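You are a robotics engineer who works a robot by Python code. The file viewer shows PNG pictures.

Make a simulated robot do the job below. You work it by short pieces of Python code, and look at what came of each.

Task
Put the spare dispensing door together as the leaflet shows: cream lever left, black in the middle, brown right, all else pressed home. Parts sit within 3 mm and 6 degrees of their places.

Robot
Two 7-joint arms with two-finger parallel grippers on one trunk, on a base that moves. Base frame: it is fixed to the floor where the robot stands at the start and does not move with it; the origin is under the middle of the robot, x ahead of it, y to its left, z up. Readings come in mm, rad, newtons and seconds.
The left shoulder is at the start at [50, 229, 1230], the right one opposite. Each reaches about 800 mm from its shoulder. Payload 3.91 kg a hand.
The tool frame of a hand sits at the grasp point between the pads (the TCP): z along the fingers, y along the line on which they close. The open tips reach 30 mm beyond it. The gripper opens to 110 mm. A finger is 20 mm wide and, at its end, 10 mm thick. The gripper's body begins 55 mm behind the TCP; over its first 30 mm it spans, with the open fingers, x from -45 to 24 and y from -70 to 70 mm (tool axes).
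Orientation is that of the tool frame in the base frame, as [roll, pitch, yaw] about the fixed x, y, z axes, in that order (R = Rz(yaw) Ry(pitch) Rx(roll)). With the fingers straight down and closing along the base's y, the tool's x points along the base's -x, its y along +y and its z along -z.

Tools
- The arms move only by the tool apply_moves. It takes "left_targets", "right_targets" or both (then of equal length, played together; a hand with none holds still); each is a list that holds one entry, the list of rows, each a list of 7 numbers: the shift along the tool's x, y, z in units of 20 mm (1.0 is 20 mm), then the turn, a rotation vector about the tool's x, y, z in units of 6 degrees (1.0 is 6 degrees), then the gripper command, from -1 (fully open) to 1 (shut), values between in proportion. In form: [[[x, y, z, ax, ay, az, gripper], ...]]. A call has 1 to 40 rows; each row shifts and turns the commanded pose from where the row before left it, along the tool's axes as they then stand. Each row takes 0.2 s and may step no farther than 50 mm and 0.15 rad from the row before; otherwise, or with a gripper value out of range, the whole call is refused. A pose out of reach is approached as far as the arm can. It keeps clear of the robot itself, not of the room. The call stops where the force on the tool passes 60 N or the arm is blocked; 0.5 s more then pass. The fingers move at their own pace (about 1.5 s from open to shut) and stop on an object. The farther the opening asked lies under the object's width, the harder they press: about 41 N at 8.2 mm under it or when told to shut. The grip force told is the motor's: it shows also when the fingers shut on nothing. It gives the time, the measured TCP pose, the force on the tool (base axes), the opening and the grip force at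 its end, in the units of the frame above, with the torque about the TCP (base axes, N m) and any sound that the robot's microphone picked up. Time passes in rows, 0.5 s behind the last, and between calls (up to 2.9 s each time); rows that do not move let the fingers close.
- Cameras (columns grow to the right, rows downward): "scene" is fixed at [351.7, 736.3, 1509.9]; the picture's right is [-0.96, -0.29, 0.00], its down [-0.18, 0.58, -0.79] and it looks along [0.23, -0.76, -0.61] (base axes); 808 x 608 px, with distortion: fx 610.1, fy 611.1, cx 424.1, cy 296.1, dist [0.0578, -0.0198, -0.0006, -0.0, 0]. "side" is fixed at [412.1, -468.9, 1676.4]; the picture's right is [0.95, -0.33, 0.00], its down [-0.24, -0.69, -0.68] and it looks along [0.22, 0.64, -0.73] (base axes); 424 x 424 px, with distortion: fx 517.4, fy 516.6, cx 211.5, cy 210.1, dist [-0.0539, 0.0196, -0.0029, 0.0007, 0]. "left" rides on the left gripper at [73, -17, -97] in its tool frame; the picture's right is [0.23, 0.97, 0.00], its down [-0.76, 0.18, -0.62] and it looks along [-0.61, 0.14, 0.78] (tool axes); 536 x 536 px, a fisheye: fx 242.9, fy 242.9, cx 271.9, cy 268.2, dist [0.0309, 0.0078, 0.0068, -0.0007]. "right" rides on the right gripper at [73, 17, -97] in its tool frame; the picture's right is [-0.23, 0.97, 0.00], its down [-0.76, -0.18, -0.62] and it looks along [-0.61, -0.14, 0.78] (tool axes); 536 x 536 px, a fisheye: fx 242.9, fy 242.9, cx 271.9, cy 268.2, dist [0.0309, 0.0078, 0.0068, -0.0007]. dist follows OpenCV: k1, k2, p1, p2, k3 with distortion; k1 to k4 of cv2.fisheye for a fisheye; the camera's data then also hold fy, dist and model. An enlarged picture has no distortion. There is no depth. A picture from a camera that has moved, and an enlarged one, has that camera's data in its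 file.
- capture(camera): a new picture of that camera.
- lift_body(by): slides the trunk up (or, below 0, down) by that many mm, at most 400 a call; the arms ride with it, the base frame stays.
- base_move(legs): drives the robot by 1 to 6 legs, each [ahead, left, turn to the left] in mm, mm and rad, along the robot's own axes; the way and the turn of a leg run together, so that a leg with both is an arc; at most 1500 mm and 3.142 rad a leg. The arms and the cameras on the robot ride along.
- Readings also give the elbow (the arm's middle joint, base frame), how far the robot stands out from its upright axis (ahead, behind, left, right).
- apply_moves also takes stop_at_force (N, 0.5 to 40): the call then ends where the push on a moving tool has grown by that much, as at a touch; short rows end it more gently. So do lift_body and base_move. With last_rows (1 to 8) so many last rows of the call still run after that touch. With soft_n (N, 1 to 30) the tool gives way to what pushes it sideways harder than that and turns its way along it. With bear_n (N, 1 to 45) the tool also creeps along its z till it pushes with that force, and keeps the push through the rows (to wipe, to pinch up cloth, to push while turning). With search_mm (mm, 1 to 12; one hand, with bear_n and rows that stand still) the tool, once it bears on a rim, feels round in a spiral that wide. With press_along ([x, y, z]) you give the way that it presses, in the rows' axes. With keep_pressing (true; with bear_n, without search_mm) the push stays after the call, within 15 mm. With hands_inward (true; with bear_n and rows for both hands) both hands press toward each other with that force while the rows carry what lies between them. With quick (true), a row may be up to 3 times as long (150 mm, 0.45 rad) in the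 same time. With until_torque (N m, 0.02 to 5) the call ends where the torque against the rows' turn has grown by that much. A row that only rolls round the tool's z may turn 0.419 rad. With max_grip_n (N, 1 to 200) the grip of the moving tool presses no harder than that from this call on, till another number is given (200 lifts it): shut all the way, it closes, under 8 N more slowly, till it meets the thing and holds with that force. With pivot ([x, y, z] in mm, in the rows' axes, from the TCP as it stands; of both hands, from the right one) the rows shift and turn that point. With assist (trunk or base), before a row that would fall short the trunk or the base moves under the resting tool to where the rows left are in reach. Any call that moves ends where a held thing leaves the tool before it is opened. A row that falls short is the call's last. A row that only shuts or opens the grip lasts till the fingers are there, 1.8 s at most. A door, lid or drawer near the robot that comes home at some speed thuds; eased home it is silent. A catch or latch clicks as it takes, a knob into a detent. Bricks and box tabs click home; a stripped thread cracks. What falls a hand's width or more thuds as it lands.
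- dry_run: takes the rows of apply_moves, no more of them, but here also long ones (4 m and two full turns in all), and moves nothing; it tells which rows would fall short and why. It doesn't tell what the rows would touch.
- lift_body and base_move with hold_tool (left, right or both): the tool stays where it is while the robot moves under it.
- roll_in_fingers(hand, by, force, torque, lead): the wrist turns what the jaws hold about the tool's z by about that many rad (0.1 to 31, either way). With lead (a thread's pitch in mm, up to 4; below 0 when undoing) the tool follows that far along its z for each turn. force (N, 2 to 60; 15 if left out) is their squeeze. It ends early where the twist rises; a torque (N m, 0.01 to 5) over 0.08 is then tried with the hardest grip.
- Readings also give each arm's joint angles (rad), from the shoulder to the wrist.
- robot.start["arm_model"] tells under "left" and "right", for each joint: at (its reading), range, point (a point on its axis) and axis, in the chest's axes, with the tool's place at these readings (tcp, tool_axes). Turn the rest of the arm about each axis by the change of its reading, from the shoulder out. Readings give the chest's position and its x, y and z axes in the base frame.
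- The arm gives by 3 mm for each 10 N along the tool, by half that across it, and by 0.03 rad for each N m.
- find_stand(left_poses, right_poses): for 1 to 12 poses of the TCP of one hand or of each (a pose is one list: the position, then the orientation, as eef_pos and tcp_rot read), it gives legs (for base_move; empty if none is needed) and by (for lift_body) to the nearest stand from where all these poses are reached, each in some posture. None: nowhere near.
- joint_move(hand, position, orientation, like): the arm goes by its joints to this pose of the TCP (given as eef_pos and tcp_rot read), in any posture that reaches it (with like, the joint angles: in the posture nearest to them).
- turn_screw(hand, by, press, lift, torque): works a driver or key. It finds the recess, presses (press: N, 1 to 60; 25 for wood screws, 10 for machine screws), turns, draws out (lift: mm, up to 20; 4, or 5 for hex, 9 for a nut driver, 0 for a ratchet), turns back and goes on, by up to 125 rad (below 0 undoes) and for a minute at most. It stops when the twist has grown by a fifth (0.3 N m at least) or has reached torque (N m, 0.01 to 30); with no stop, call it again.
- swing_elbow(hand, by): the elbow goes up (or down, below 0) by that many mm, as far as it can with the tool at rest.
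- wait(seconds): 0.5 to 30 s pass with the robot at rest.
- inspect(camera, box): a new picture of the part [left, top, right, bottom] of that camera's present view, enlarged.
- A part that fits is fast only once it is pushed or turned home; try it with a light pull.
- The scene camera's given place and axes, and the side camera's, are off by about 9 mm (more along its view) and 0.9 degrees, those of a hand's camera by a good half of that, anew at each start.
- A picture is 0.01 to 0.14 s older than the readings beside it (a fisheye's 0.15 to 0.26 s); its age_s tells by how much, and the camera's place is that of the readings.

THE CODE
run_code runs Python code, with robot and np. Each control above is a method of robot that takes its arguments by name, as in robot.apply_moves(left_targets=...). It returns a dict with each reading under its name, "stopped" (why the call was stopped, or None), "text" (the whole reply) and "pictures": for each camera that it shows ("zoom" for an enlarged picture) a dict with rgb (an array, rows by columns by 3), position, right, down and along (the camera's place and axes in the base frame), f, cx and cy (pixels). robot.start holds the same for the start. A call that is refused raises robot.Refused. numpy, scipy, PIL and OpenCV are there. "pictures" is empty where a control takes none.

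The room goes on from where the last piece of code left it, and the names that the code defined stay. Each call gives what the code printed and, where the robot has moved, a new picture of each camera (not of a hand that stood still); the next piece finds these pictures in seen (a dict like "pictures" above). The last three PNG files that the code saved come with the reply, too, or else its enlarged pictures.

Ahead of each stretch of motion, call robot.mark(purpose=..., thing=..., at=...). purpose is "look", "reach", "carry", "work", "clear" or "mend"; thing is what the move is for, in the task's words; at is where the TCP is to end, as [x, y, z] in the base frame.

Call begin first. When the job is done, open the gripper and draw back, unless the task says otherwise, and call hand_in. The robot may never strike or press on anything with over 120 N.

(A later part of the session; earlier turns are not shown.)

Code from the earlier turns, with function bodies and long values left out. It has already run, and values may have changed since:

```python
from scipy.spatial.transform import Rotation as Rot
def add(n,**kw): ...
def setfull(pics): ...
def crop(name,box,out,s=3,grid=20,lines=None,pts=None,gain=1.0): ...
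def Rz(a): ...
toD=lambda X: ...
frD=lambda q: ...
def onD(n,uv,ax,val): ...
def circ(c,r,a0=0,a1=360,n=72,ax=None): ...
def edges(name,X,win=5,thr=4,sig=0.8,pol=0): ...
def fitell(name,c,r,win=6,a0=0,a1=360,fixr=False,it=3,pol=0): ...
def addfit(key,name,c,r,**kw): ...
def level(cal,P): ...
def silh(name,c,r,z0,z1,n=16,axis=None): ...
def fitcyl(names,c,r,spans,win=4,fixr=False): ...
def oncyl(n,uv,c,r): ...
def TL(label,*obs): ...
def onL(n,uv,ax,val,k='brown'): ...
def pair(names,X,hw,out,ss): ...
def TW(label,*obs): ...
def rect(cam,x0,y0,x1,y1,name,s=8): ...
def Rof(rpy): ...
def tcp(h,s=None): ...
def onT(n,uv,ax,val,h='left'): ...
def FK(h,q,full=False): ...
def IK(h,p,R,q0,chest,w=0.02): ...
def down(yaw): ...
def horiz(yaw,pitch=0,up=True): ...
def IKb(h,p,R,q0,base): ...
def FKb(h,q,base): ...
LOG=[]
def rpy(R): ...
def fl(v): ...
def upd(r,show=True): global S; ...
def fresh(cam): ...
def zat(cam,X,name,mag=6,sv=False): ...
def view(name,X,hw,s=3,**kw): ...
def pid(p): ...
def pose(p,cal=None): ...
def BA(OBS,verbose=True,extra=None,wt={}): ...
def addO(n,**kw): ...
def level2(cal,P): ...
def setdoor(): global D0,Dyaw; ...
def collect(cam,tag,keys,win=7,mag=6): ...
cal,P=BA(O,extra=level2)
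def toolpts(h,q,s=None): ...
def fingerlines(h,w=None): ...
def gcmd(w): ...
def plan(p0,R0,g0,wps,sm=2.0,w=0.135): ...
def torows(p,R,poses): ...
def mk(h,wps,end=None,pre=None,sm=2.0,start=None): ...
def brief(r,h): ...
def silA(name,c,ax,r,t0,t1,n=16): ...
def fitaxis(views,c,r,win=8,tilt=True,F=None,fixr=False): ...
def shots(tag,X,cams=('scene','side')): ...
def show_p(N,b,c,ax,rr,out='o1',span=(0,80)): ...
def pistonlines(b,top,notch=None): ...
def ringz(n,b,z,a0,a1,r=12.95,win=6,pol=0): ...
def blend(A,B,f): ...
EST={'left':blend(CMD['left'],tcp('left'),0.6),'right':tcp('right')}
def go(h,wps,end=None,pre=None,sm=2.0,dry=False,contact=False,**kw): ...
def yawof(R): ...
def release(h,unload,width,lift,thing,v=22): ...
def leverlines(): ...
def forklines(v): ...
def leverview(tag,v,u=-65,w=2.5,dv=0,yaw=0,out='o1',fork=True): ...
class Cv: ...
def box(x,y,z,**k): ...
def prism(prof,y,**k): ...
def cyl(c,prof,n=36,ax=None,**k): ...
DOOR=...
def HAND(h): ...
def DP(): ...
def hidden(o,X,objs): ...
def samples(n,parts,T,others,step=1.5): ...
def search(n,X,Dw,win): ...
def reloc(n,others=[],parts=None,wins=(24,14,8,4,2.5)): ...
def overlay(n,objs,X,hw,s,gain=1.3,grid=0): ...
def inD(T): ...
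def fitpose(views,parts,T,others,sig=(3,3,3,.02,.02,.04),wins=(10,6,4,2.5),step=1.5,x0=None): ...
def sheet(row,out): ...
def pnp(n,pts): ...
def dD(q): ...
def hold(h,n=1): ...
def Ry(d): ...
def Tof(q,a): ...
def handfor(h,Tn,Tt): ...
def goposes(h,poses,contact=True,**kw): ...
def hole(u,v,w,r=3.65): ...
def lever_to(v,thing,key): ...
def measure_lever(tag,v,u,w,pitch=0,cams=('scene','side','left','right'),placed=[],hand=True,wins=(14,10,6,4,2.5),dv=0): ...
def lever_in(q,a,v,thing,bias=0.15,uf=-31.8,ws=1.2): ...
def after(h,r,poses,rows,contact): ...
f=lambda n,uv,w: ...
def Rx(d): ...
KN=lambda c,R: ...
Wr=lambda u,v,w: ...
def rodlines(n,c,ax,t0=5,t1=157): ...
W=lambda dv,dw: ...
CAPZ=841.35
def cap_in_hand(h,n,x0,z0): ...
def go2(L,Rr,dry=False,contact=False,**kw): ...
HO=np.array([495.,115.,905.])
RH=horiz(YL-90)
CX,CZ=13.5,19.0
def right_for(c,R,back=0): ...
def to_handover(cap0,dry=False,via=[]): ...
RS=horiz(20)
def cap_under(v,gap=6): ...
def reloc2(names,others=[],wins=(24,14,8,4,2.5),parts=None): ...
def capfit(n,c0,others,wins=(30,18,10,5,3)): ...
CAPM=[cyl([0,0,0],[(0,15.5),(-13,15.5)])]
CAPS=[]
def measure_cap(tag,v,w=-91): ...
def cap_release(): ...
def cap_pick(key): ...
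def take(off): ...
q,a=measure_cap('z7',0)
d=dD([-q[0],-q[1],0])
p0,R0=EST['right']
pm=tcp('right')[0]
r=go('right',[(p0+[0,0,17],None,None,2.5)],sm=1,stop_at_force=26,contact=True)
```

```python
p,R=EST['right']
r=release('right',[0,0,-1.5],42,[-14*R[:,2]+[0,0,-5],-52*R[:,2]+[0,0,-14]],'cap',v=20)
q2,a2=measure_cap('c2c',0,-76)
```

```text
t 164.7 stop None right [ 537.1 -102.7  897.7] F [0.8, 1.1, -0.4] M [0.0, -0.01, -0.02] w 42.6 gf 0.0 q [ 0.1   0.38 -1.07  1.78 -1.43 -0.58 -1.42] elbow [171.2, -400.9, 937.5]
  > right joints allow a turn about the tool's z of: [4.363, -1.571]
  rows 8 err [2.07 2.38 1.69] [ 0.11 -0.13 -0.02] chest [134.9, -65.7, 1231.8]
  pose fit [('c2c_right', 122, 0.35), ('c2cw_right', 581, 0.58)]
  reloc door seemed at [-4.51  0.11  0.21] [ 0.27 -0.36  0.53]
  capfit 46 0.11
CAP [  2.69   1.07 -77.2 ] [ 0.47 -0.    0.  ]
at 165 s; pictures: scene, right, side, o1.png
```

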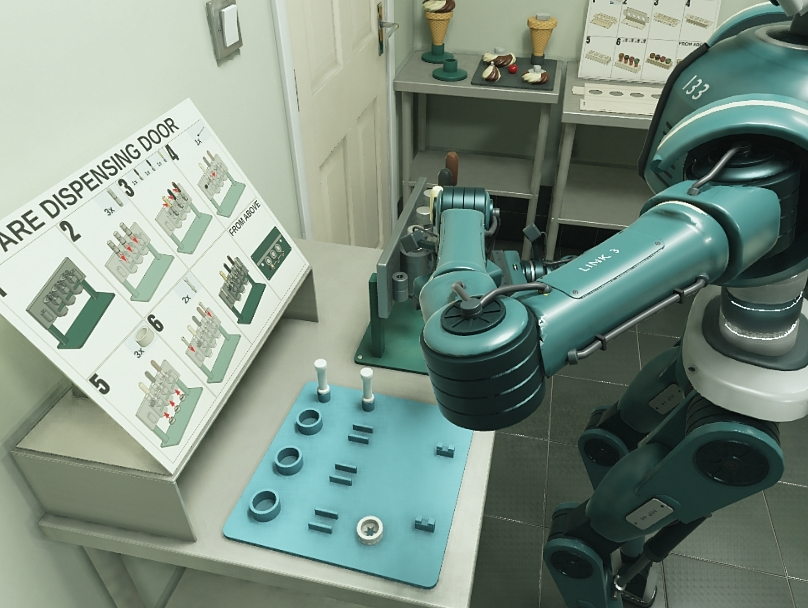

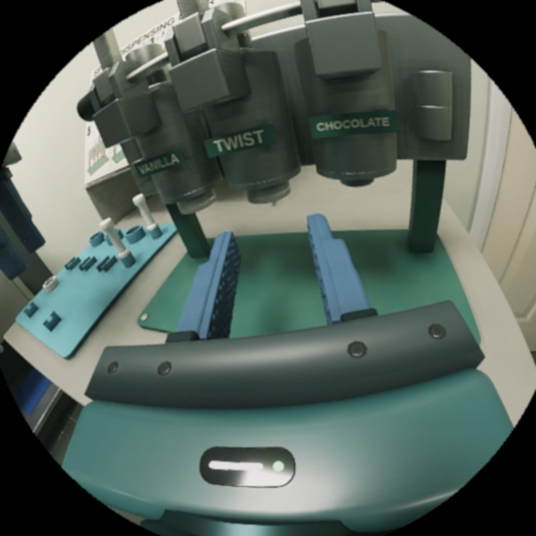

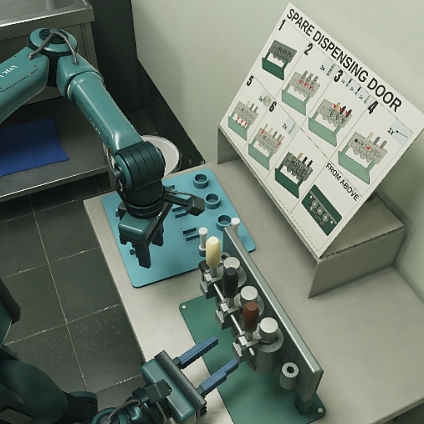

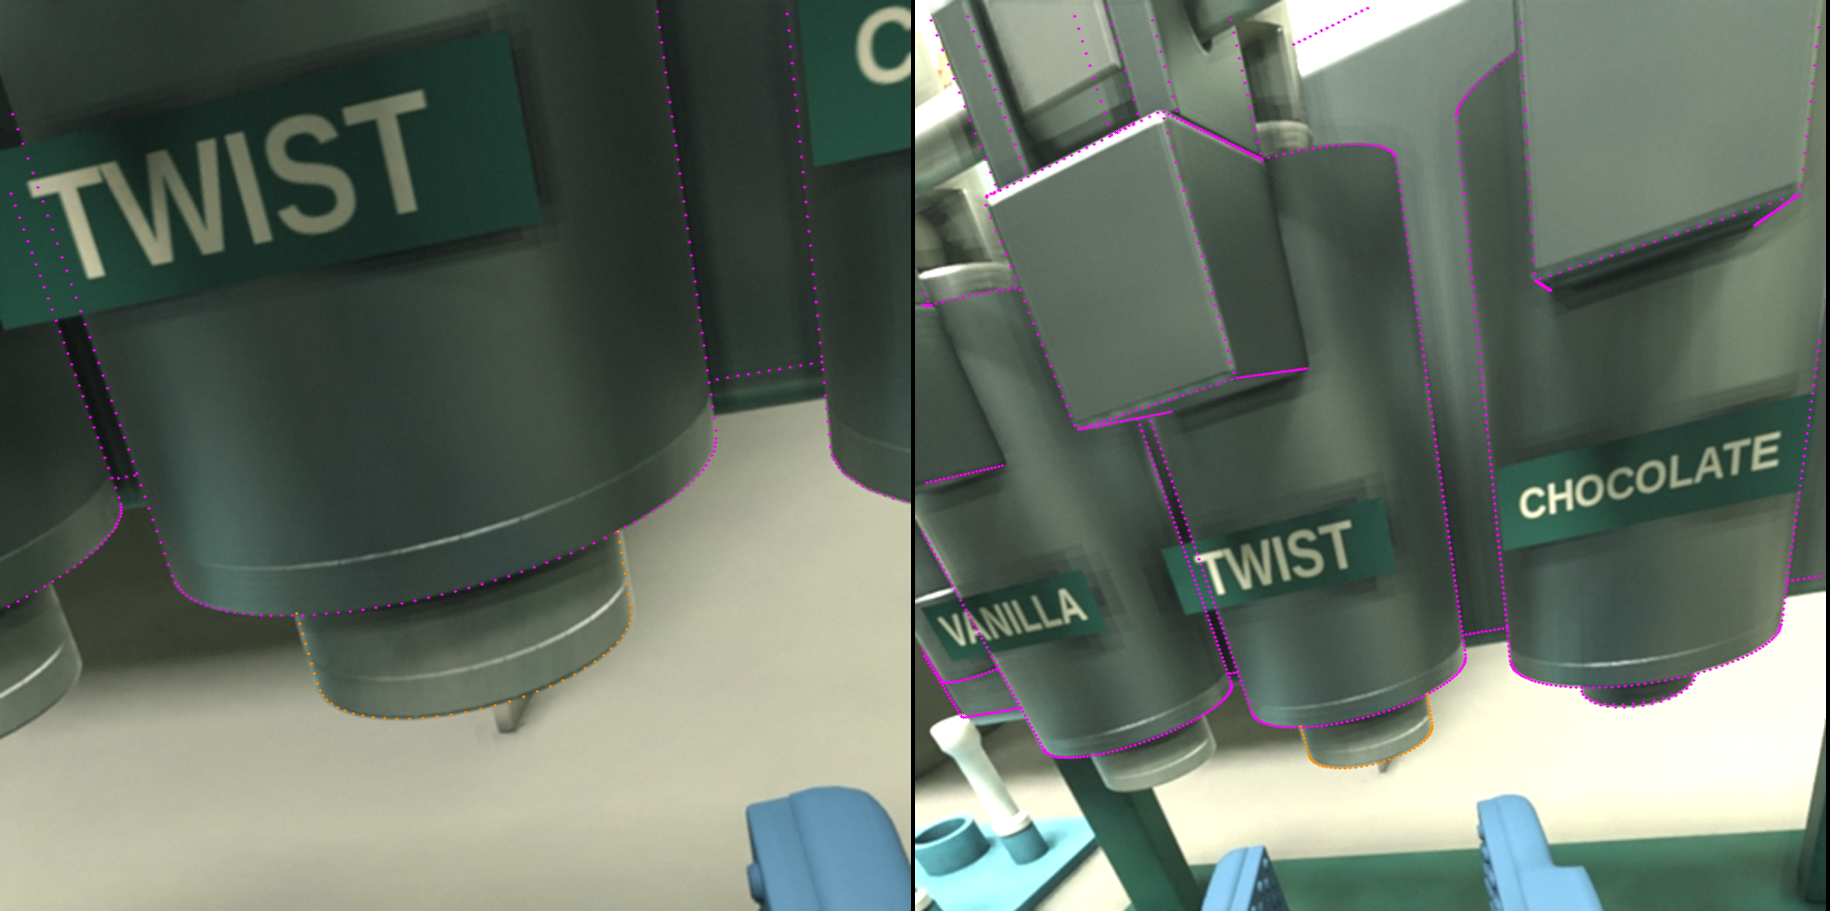

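```python
r=robot.inspect(camera='right',box=[250,180,296,226])
from PIL import Image
im=r['pictures']['zoom']['rgb']; Image.fromarray(np.clip(im.astype(float)*1.3,0,255).astype(np.uint8)).save('o2.png')
print(im.shape)
```

```text
(536, 536, 3)
at 165 s; pictures: o2.png
```

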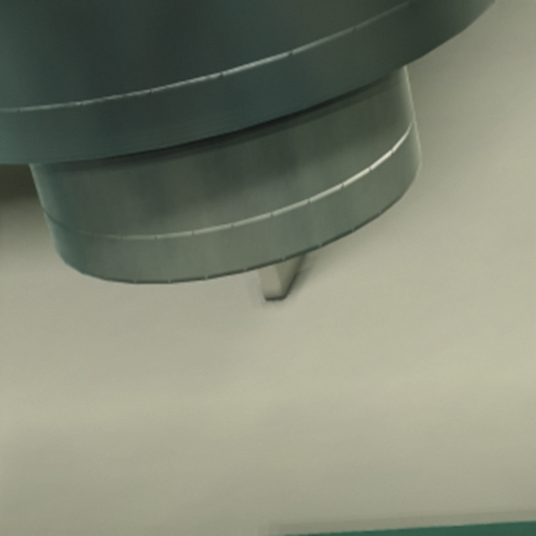

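```python
CAPS.append((CAPM,(frD([0,0,-76]),np.eye(3))))
print(P['cA'],CAPZ,HO)
r=cap_pick('cA')
assert 28<r['left_gripper_width']<32 and not r['stopped']
r=to_handover(np.array([P['cA'][0],P['cA'][1],P['cA'][2]]) if len(P['cA'])==3 else None,dry=True)
```

```text
[532.31 354.63 841.36] 841.35 [495. 115. 905.]
t 168.1 stop None left [531.9 354.3 861.8] F [-0.1, 0.3, 0.1] M [-0.02, 0.0, 0.0] w 29.4 gf 41.3 q [ 1.07  1.51 -1.64  1.78 -1.75  1.02 -0.22] elbow [297.4, 452.5, 1209.9]
  > left joints allow a turn about the tool's z of: [2.793, -3.142]
  rows 14 err [-0.41 -0.33  0.95] [ 0.31 -0.04 -0.05] chest [134.8, -65.8, 1231.8]
15 every row is in reach
at 168 s; pictures: scene, right, left, side
```

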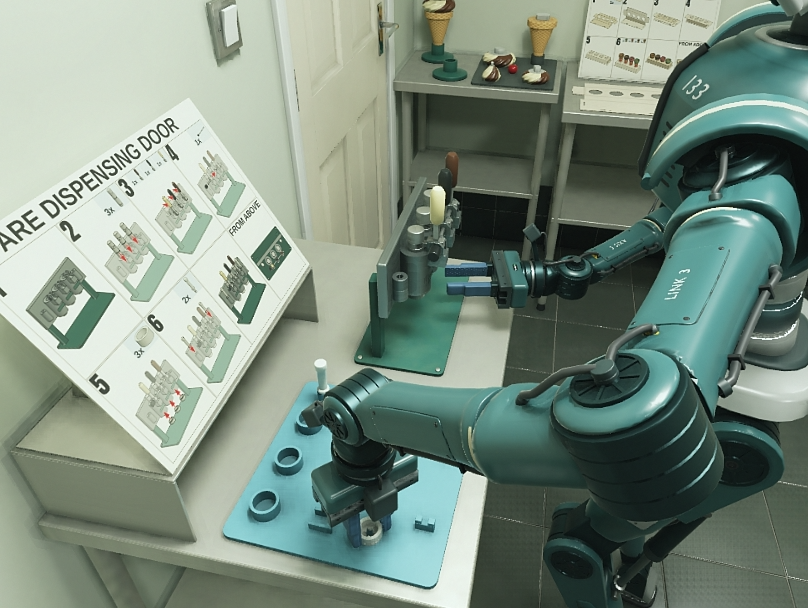

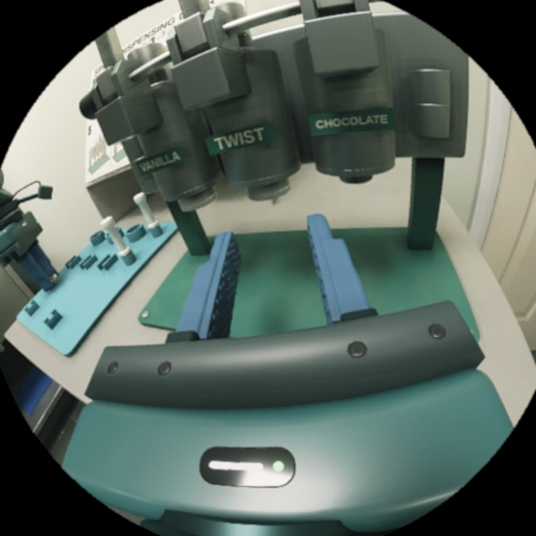

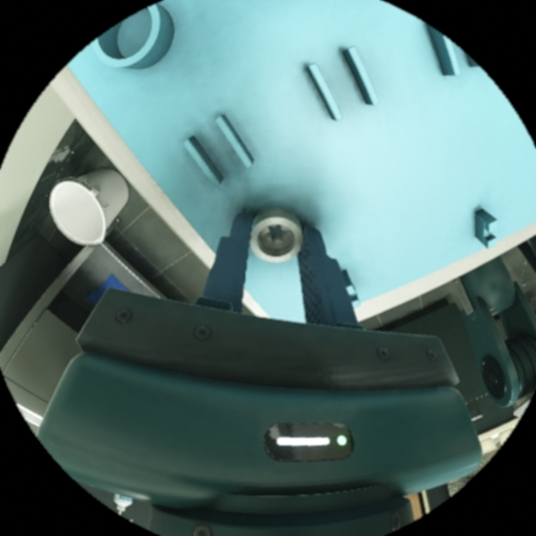

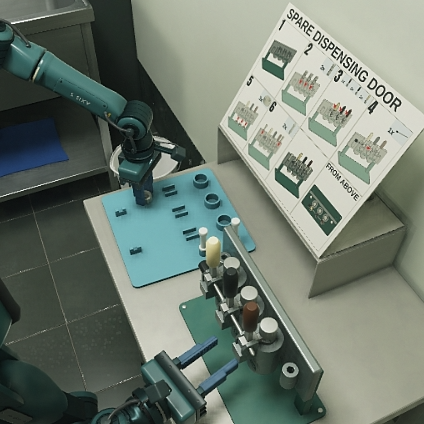

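```python
print(right_for(HO,RH,60),yawof(RH) if False else np.degrees(np.arctan2(RH[1,2],RH[0,2])))
r=to_handover(P['cA'])
zat('right',HO,'h3_right',mag=4); zat('side',HO,'h3_side',mag=6)
hd=[(HAND('right'),tcp('right')),(HAND('left'),tcp('left'))]
T=capfit('h3_right',HO,hd); print(T[0]-HO, (T[0]-HO)@RH, np.degrees(Rot.from_matrix(T[1]).as_rotvec()))
sheet([overlay('h3_right',[(CAPM,T)]+hd,HO,(536,536),1.7,1.5)],'o1')
```

```text
[444.22  54.48 891.5 ] 50.00000000000001
t 171.2 stop None left [495.3 114.6 925.2] F [-0.1, -0.7, -0.1] M [0.0, 0.03, 0.05] w 29.4 gf 41.1 q [ 1.22  1.09 -1.63  2.23 -1.93  1.39  0.63] elbow [404.0, 393.4, 1177.6]
  > left joints allow a turn about the tool's z of: [3.665, -2.443]
  > right joints allow a turn about the tool's z of: [2.618, -2.269]
  rows 15 err [ 0.4  -0.32  0.47] [ 0.23 -0.03 -0.04] chest [134.6, -65.5, 1235.1]
t 171.2 stop None right [461.1  72.1 891.7] F [-0.4, 0.5, -0.9] M [0.02, -0.01, -0.02] w 46.4 gf 0.1 q [ 0.21  0.17 -1.33  1.61 -1.59 -0.3  -1.29] elbow [215.5, -344.2, 931.7]
  > left joints allow a turn about the tool's z of: [3.665, -2.443]
  > right joints allow a turn about the tool's z of: [2.618, -2.269]
  rows 15 err [ 0.81 -1.53  0.2 ] [ 0.16 -0.15 -0.18] chest [134.6, -65.5, 1235.1]
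  capfit 45 0.35
[-0.38  0.97 -0.86] [-0.86 -0.91  0.51] [0.1  0.19 0.  ]
at 171 s; pictures: scene, right, left, side, o1.png
```

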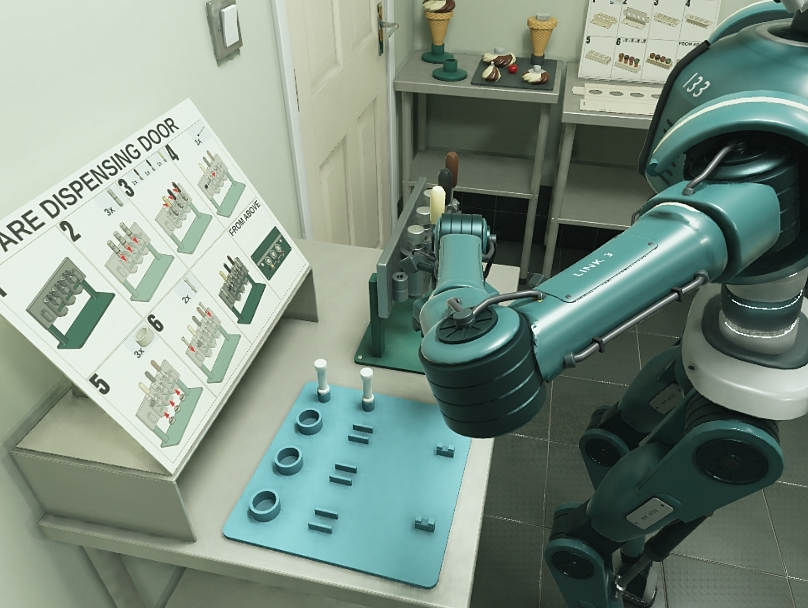

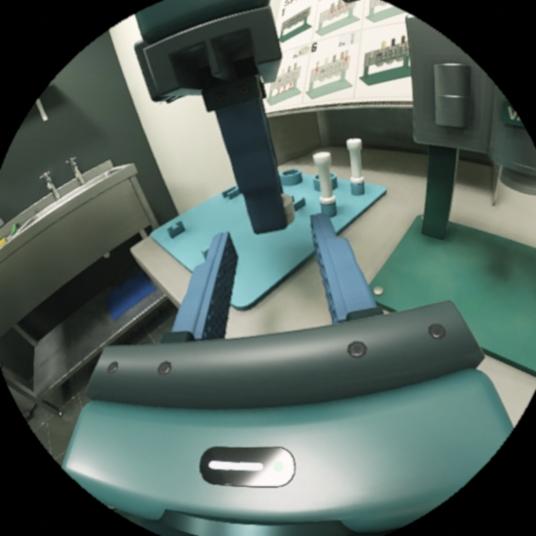

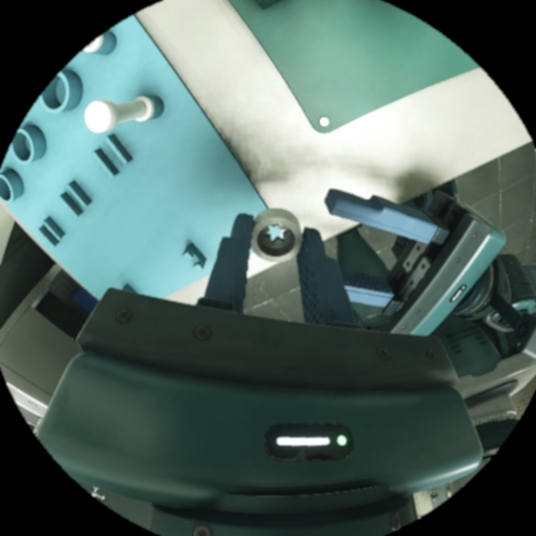

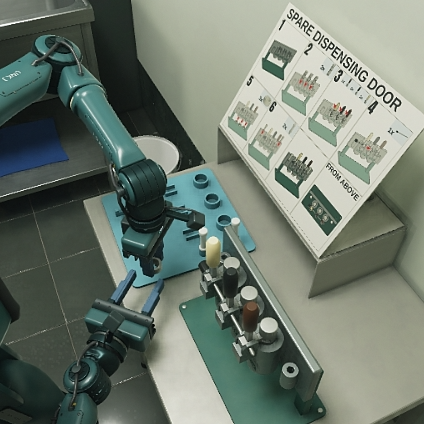

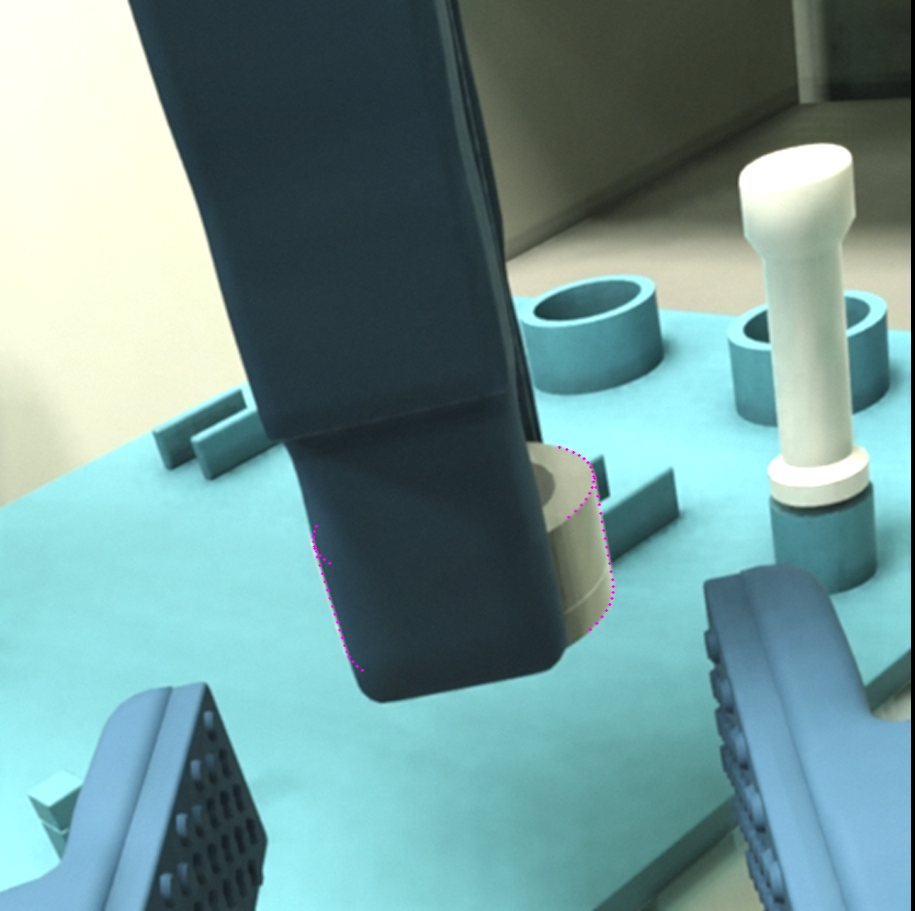

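```python
r=take(-0.8*RH[:,1]+[0,0,-0.6])
c=frD([0,-60,-91])
go('right',[(right_for(frD([-45,-52,-95]),RS),RS,None,34),(right_for(c,RS),None,None,14)],end=[0,0],dry=True)
# path check: cap and finger tips against the mounted caps and barrels
rows,poses=mk('right',[(right_for(frD([-45,-52,-95]),RS),RS,None,34),(right_for(c,RS),None,None,14)],[0,0],None,2.0,EST['right'])
for p,R,g in poses:
    tips=[toD(p+R@[0,s*22,30]) for s in(-1,1)]; cc=toD(p+R@[CX,0,CZ])
    print(cc.round(0),[round(min(np.hypot(t[0],t[1]-vv) for t in tips),0) for vv in(60,0)],[round(np.hypot(cc[0],cc[1]-vv)) for vv in (60,0)])
```

```text
t 173.1 stop None right [482.4 100.7 892. ] F [1.6, -0.7, 0.2] M [0.01, 0.09, 0.03] w 29.7 gf 41.3 q [ 0.26  0.07 -1.32  1.49 -1.6  -0.28 -1.26] elbow [232.7, -313.1, 937.6]
  > right joints allow a turn about the tool's z of: [4.189, -1.745]
  rows 6 err [ 0.23 -0.26  1.1 ] [0.05 0.15 0.11] chest [134.7, -65.4, 1235.1]
left force [-2.4, 0.6, -0.8]
t 174.7 stop None left [495.2 114.4 961.6] F [-0.1, 0.1, -0.4] M [0.02, 0.0, -0.02] w 43.4 gf 0.1 q [ 1.28  1.11 -1.57  2.28 -1.84  1.46  0.63] elbow [405.7, 397.1, 1188.1]
  > left joints allow a turn about the tool's z of: [3.665, -2.269]
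  rows 5 err [ 0.2  -0.44  0.75] [ 0.18 -0.02 -0.14] chest [134.7, -65.5, 1235.1]
15 rows; every row is in reach
[-87. 197. -96.] [np.float64(144.0), np.float64(199.0)] [162, 215]
[-83. 172. -96.] [np.float64(119.0), np.float64(174.0)] [140, 191]
[-77. 138. -96.] [np.float64(86.0), np.float64(138.0)] [109, 158]
[-71. 105. -96.] [np.float64(60.0), np.float64(105.0)] [84, 127]
[-65.  70. -95.] [np.float64(45.0), np.float64(72.0)] [66, 96]
[-60.  37. -95.] [np.float64(55.0), np.float64(46.0)] [64, 70]
[-54.   3. -95.] [np.float64(61.0), np.float64(38.0)] [79, 54]
[-48. -29. -95.] [np.float64(79.0), np.float64(45.0)] [101, 56]
[-39. -50. -94.] [np.float64(92.0), np.float64(43.0)] [117, 63]
[-27. -55. -93.] [np.float64(94.0), np.float64(38.0)] [118, 61]
[-13. -58. -92.] [np.float64(94.0), np.float64(35.0)] [118, 59]
[ -4. -59. -91.] [np.float64(95.0), np.float64(35.0)] [119, 59]
[  0. -60. -91.] [np.float64(96.0), np.float64(36.0)] [120, 60]
[  0. -60. -91.] [np.float64(96.0), np.float64(36.0)] [120, 60]
[  0. -60. -91.] [np.float64(96.0), np.float64(36.0)] [120, 60]
at 175 s; pictures: scene, right, left, side
```

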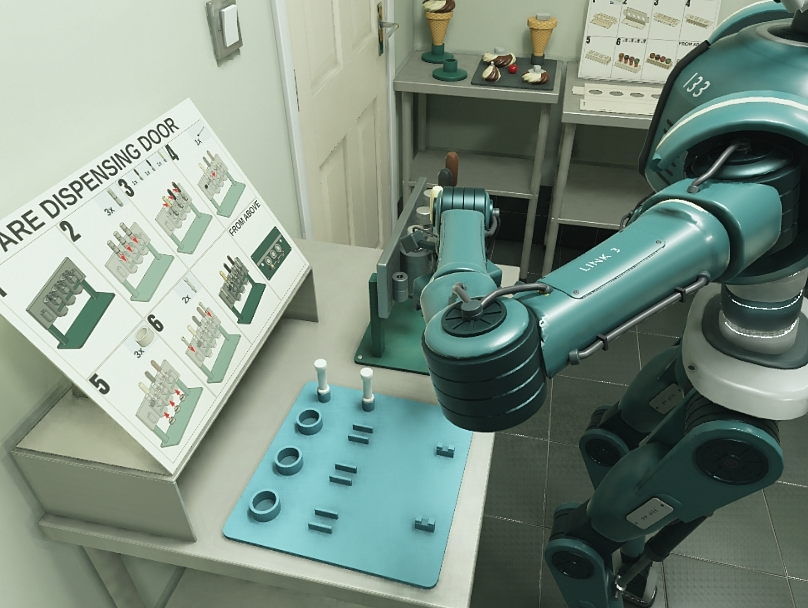

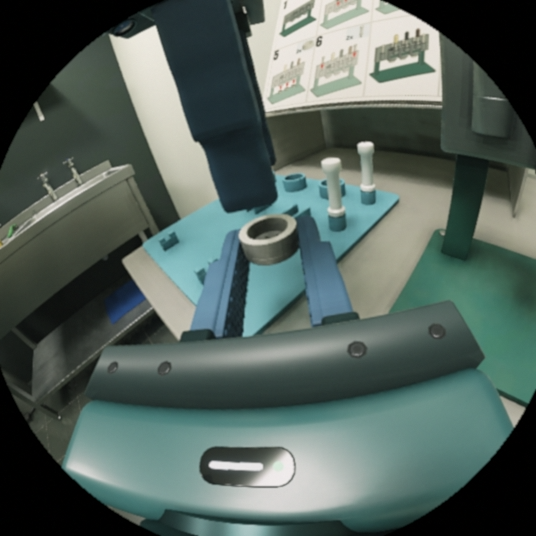

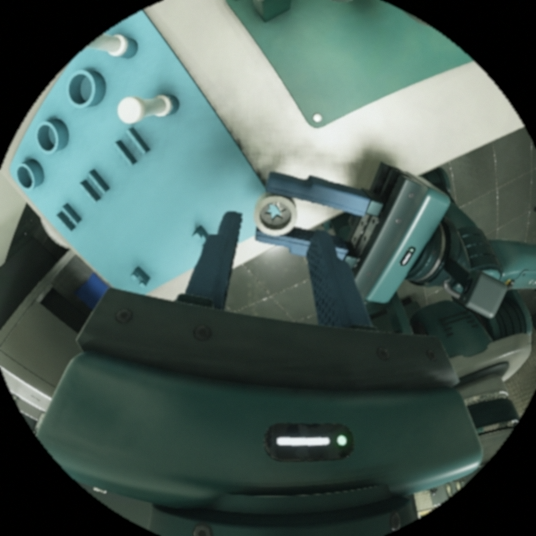

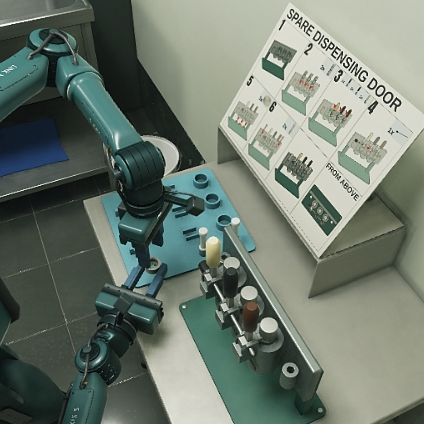

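```python
r=cap_under(-60)
q,a=measure_cap('c3a',-60)
```

```text
t 177.8 stop None right [ 589.8 -147.8  896.4] F [0.0, -0.8, 0.2] M [-0.02, -0.04, 0.0] w 29.8 gf 40.9 q [ 0.2   0.43 -0.99  1.7  -1.4  -0.47 -1.31] elbow [200.1, -418.1, 951.7]
  > right joints allow a turn about the tool's z of: [4.363, -1.745]
  rows 15 err [ 0.62 -0.1   0.61] [-0.04  0.21 -0.03] chest [135.8, -65.6, 1232.5]
  pose fit [('c3a_right', 50, 0.81), ('c3aw_right', 275, 0.61)]
  reloc door seemed at [-2.    1.98  0.19] [ 0.28 -0.17  0.52]
  capfit 159 0.38
CAP [ -0.68  -1.61 -91.14] [-0.24  0.33  0.  ]
at 178 s; pictures: scene, right, side, o1.png
```

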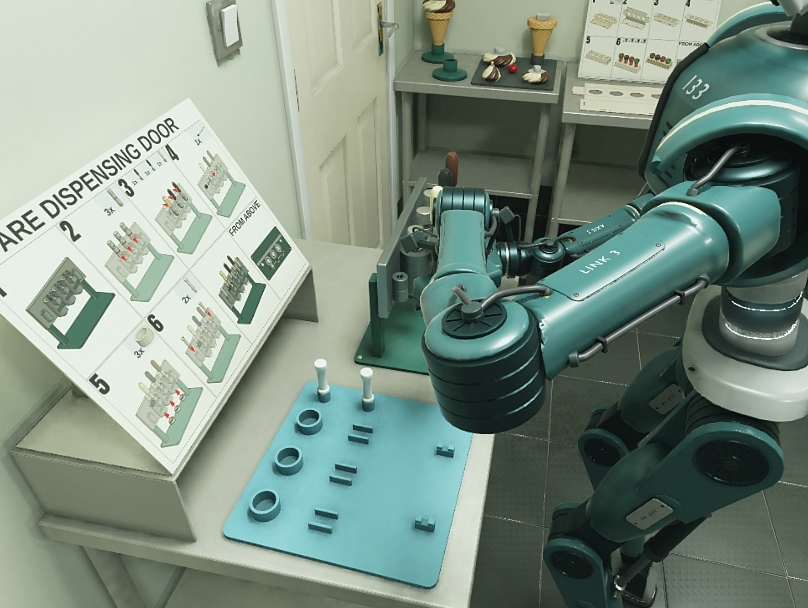

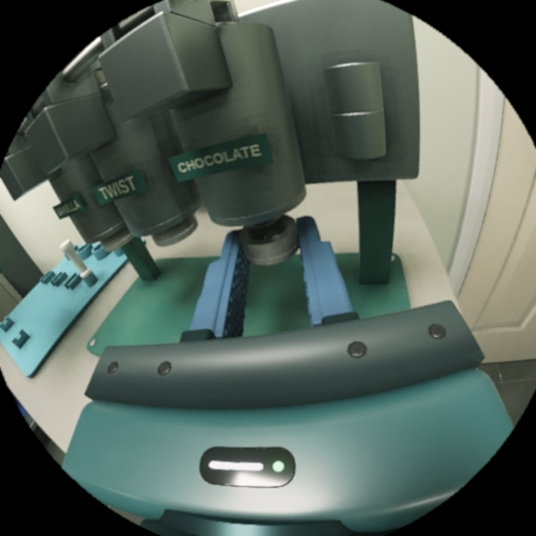

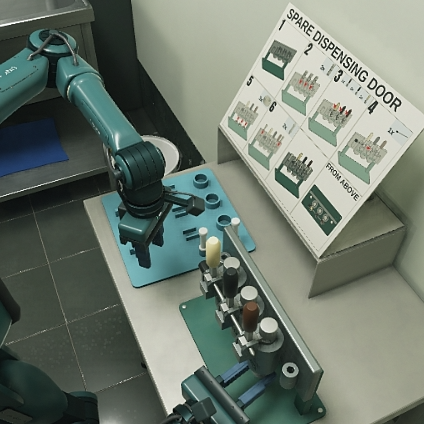

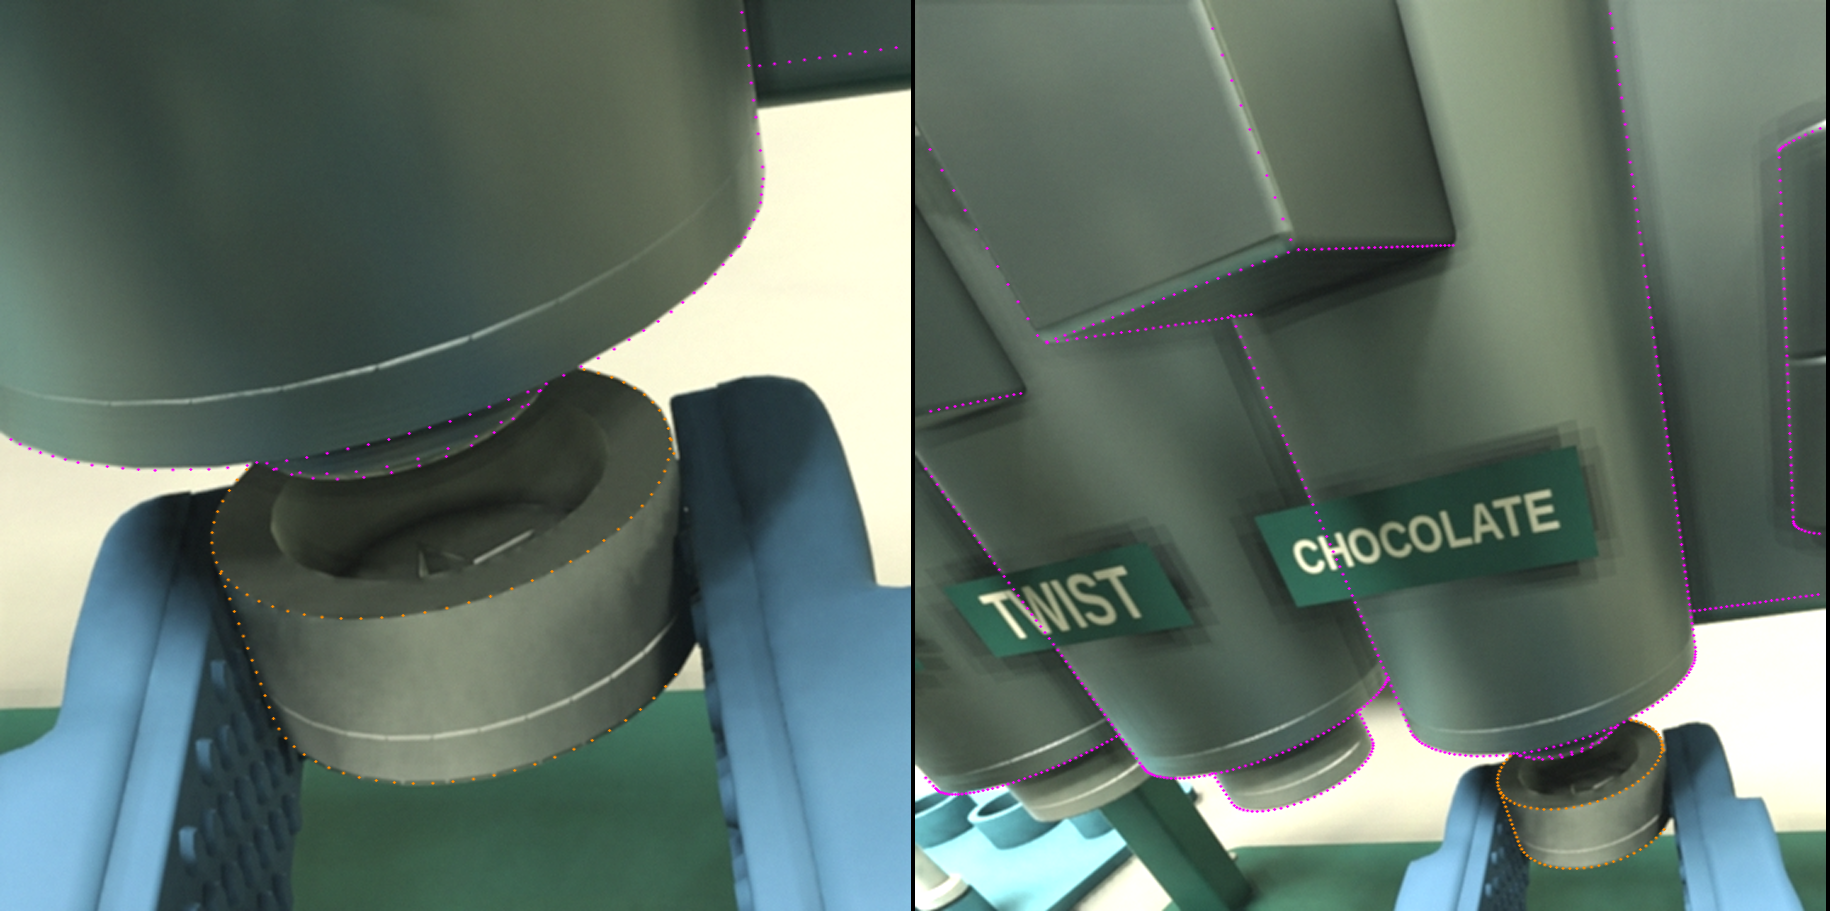

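```python
p0,R0=EST['right']; pm=tcp('right')[0]; d=dD([-q[0],-(q[1]+60),0]); print(d)
robot.mark(purpose='work',thing='cap',at=fl(p0+d+[0,0,15.5]))
r=go('right',[(p0+d+[0,0,3],None,None,2),(p0+d+[0,0,16],None,None,2.5)],sm=1,stop_at_force=7,contact=True,end=[0])
dz=(tcp('right')[0]-pm)[2]; print('travel',dz)
if dz>8.8:
    p1,_=EST['right']
    r=go('right',[(p1+[0,0,17],None,None,2.5)],sm=1,stop_at_force=26,contact=True)
    print([l for l in r['text'].split('\n') if 'heard' in l]); print(tcp('right')[0]-pm)
```

```text
[0.53 1.67 0.  ]
t 179.8 stop stopped in row 7 (right hand): the force on the tool changed by as much as was asked; the commanded pose now lies on the row's line, as far along as the tool got right [ 588.6 -147.   905.9] F [0.9, -2.6, -0.6] M [0.0, 0.02, -0.02] w 29.8 gf 40.4 q [ 0.2   0.43 -0.99  1.73 -1.34 -0.47 -1.38] elbow [200.1, -418.1, 951.7]
  > right joints allow a turn about the tool's z of: [6.283, -1.745]
  > stopped in row 7 (right hand): the force on the tool changed by as much as was asked; the commanded pose now lies on the row's line, as far along as the tool got
  rows 9 err [-1.27 -0.94 -6.05] [-0.01  0.11 -0.08] chest [136.0, -65.8, 1232.6]
travel 9.5
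t 181.6 stop None right [ 590.2 -147.4  911.6] F [3.2, -1.4, -17.5] M [-0.05, 0.28, -0.03] w 29.8 gf 41.2 q [ 0.21  0.44 -0.99  1.77 -1.21 -0.48 -1.49] elbow [202.3, -427.7, 953.7]
  > right joints allow a turn about the tool's z of: [4.014, -1.745]
  > heard: snap
  rows 8 err [  1.6  -0.4 -11.3] [-0.42  1.48 -0.25] chest [135.3, -66.0, 1231.6]
['heard: snap']
[ 0.4  0.4 15.2]
at 182 s; pictures: scene, right, side
```

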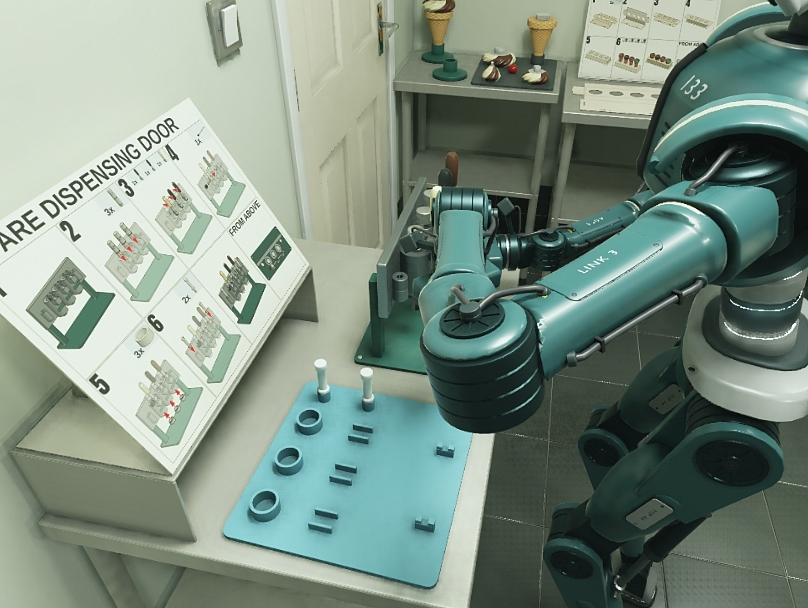

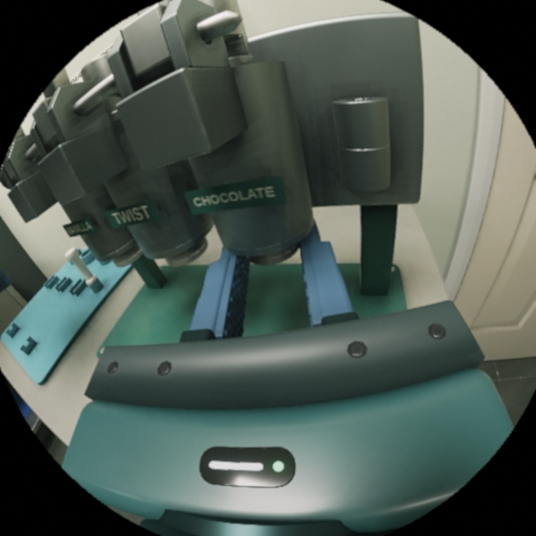

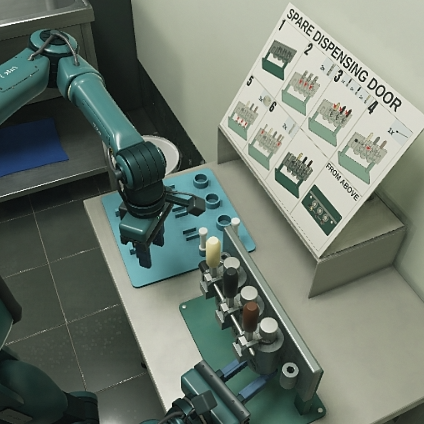

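```python
p,R=EST['right']; print(p, tcp('right')[0])
p1=p+[0,0,-10.5]; park=np.array([497,-222,948.])
lifts=[-14*R[:,2]+[0,0,-5],-52*R[:,2]+[0,0,-8],park-p1]
poses=plan(p1,R,gcmd(42),[(p1+np.array(l,float),None,None,20) for l in lifts],1.5)
for pp,RR,g in poses: print(toD(pp+RR@[0,0,30]).round(0),end=' ')
rows=torows(p,R,[(p1,R,1)]+poses); print(robot.dry_run(right_targets=[rows])['text'])
```

```text
[ 588.6 -147.   922.9] [ 590.2 -147.4  911.6]
[  4. -58. -90.] [-11. -62. -93.] [-28. -67. -95.] [-43. -74. -92.] [-54. -85. -83.] [-64. -97. -74.] [ -75. -109.  -64.] [ -84. -119.  -56.] [ -88. -123.  -52.] every row is in reach
at 182 s; pictures: scene, side
```

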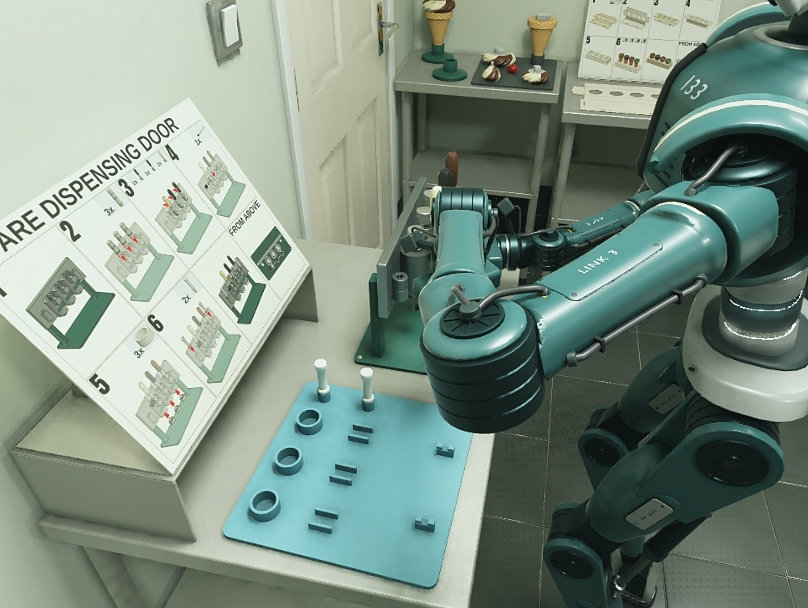

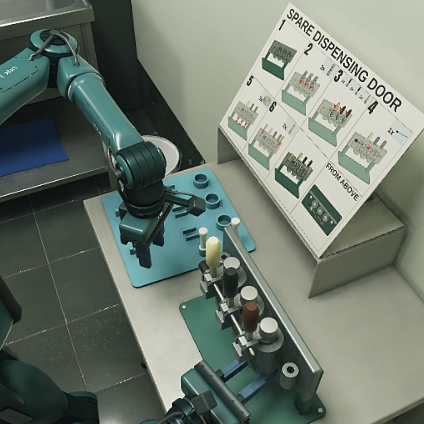

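```python
r=release('right',[0,0,-10.5],42,lifts,'cap',v=20)
print(r['right_force'])
CAPS.append((CAPM,(frD([0,-60,-76]),np.eye(3))))
zat('right',frD([0,-50,-65]),'c3w_right',mag=3); zat('right',frD([0,-60,-82]),'c3z_right',mag=6)
hd=[(HAND('right'),tcp('right'))]
reloc2(['c3w_right','c3z_right'],hd+CAPS)
sheet([overlay(n,[(DOOR,DP())]+CAPS+hd,frD([0,-50,-70]),(536,536),1.7,1.5) for n in('c3z_right','c3w_right')],'o1')
```

```text
t 184.6 stop None right [ 497.2 -220.9  947.2] F [-0.7, 0.3, -0.1] M [-0.01, 0.01, -0.02] w 41.6 gf 0.1 q [-0.03  0.79 -0.91  2.13 -1.35 -0.54 -1.33] elbow [121.7, -505.3, 1003.5]
  > right joints allow a turn about the tool's z of: [6.283, -1.745]
  rows 12 err [ 0.2  1.1 -0.8] [-0.07  0.27 -0.13] chest [134.1, -65.6, 1232.4]
[-0.7, 0.3, -0.1]
  pose fit [('c3w_right', 778, 0.93), ('c3z_right', 117, 0.49)]
  reloc door seemed at [-0.18  2.57  0.72] [ 0.31 -0.02  0.22]
at 185 s; pictures: scene, right, side, o1.png
```

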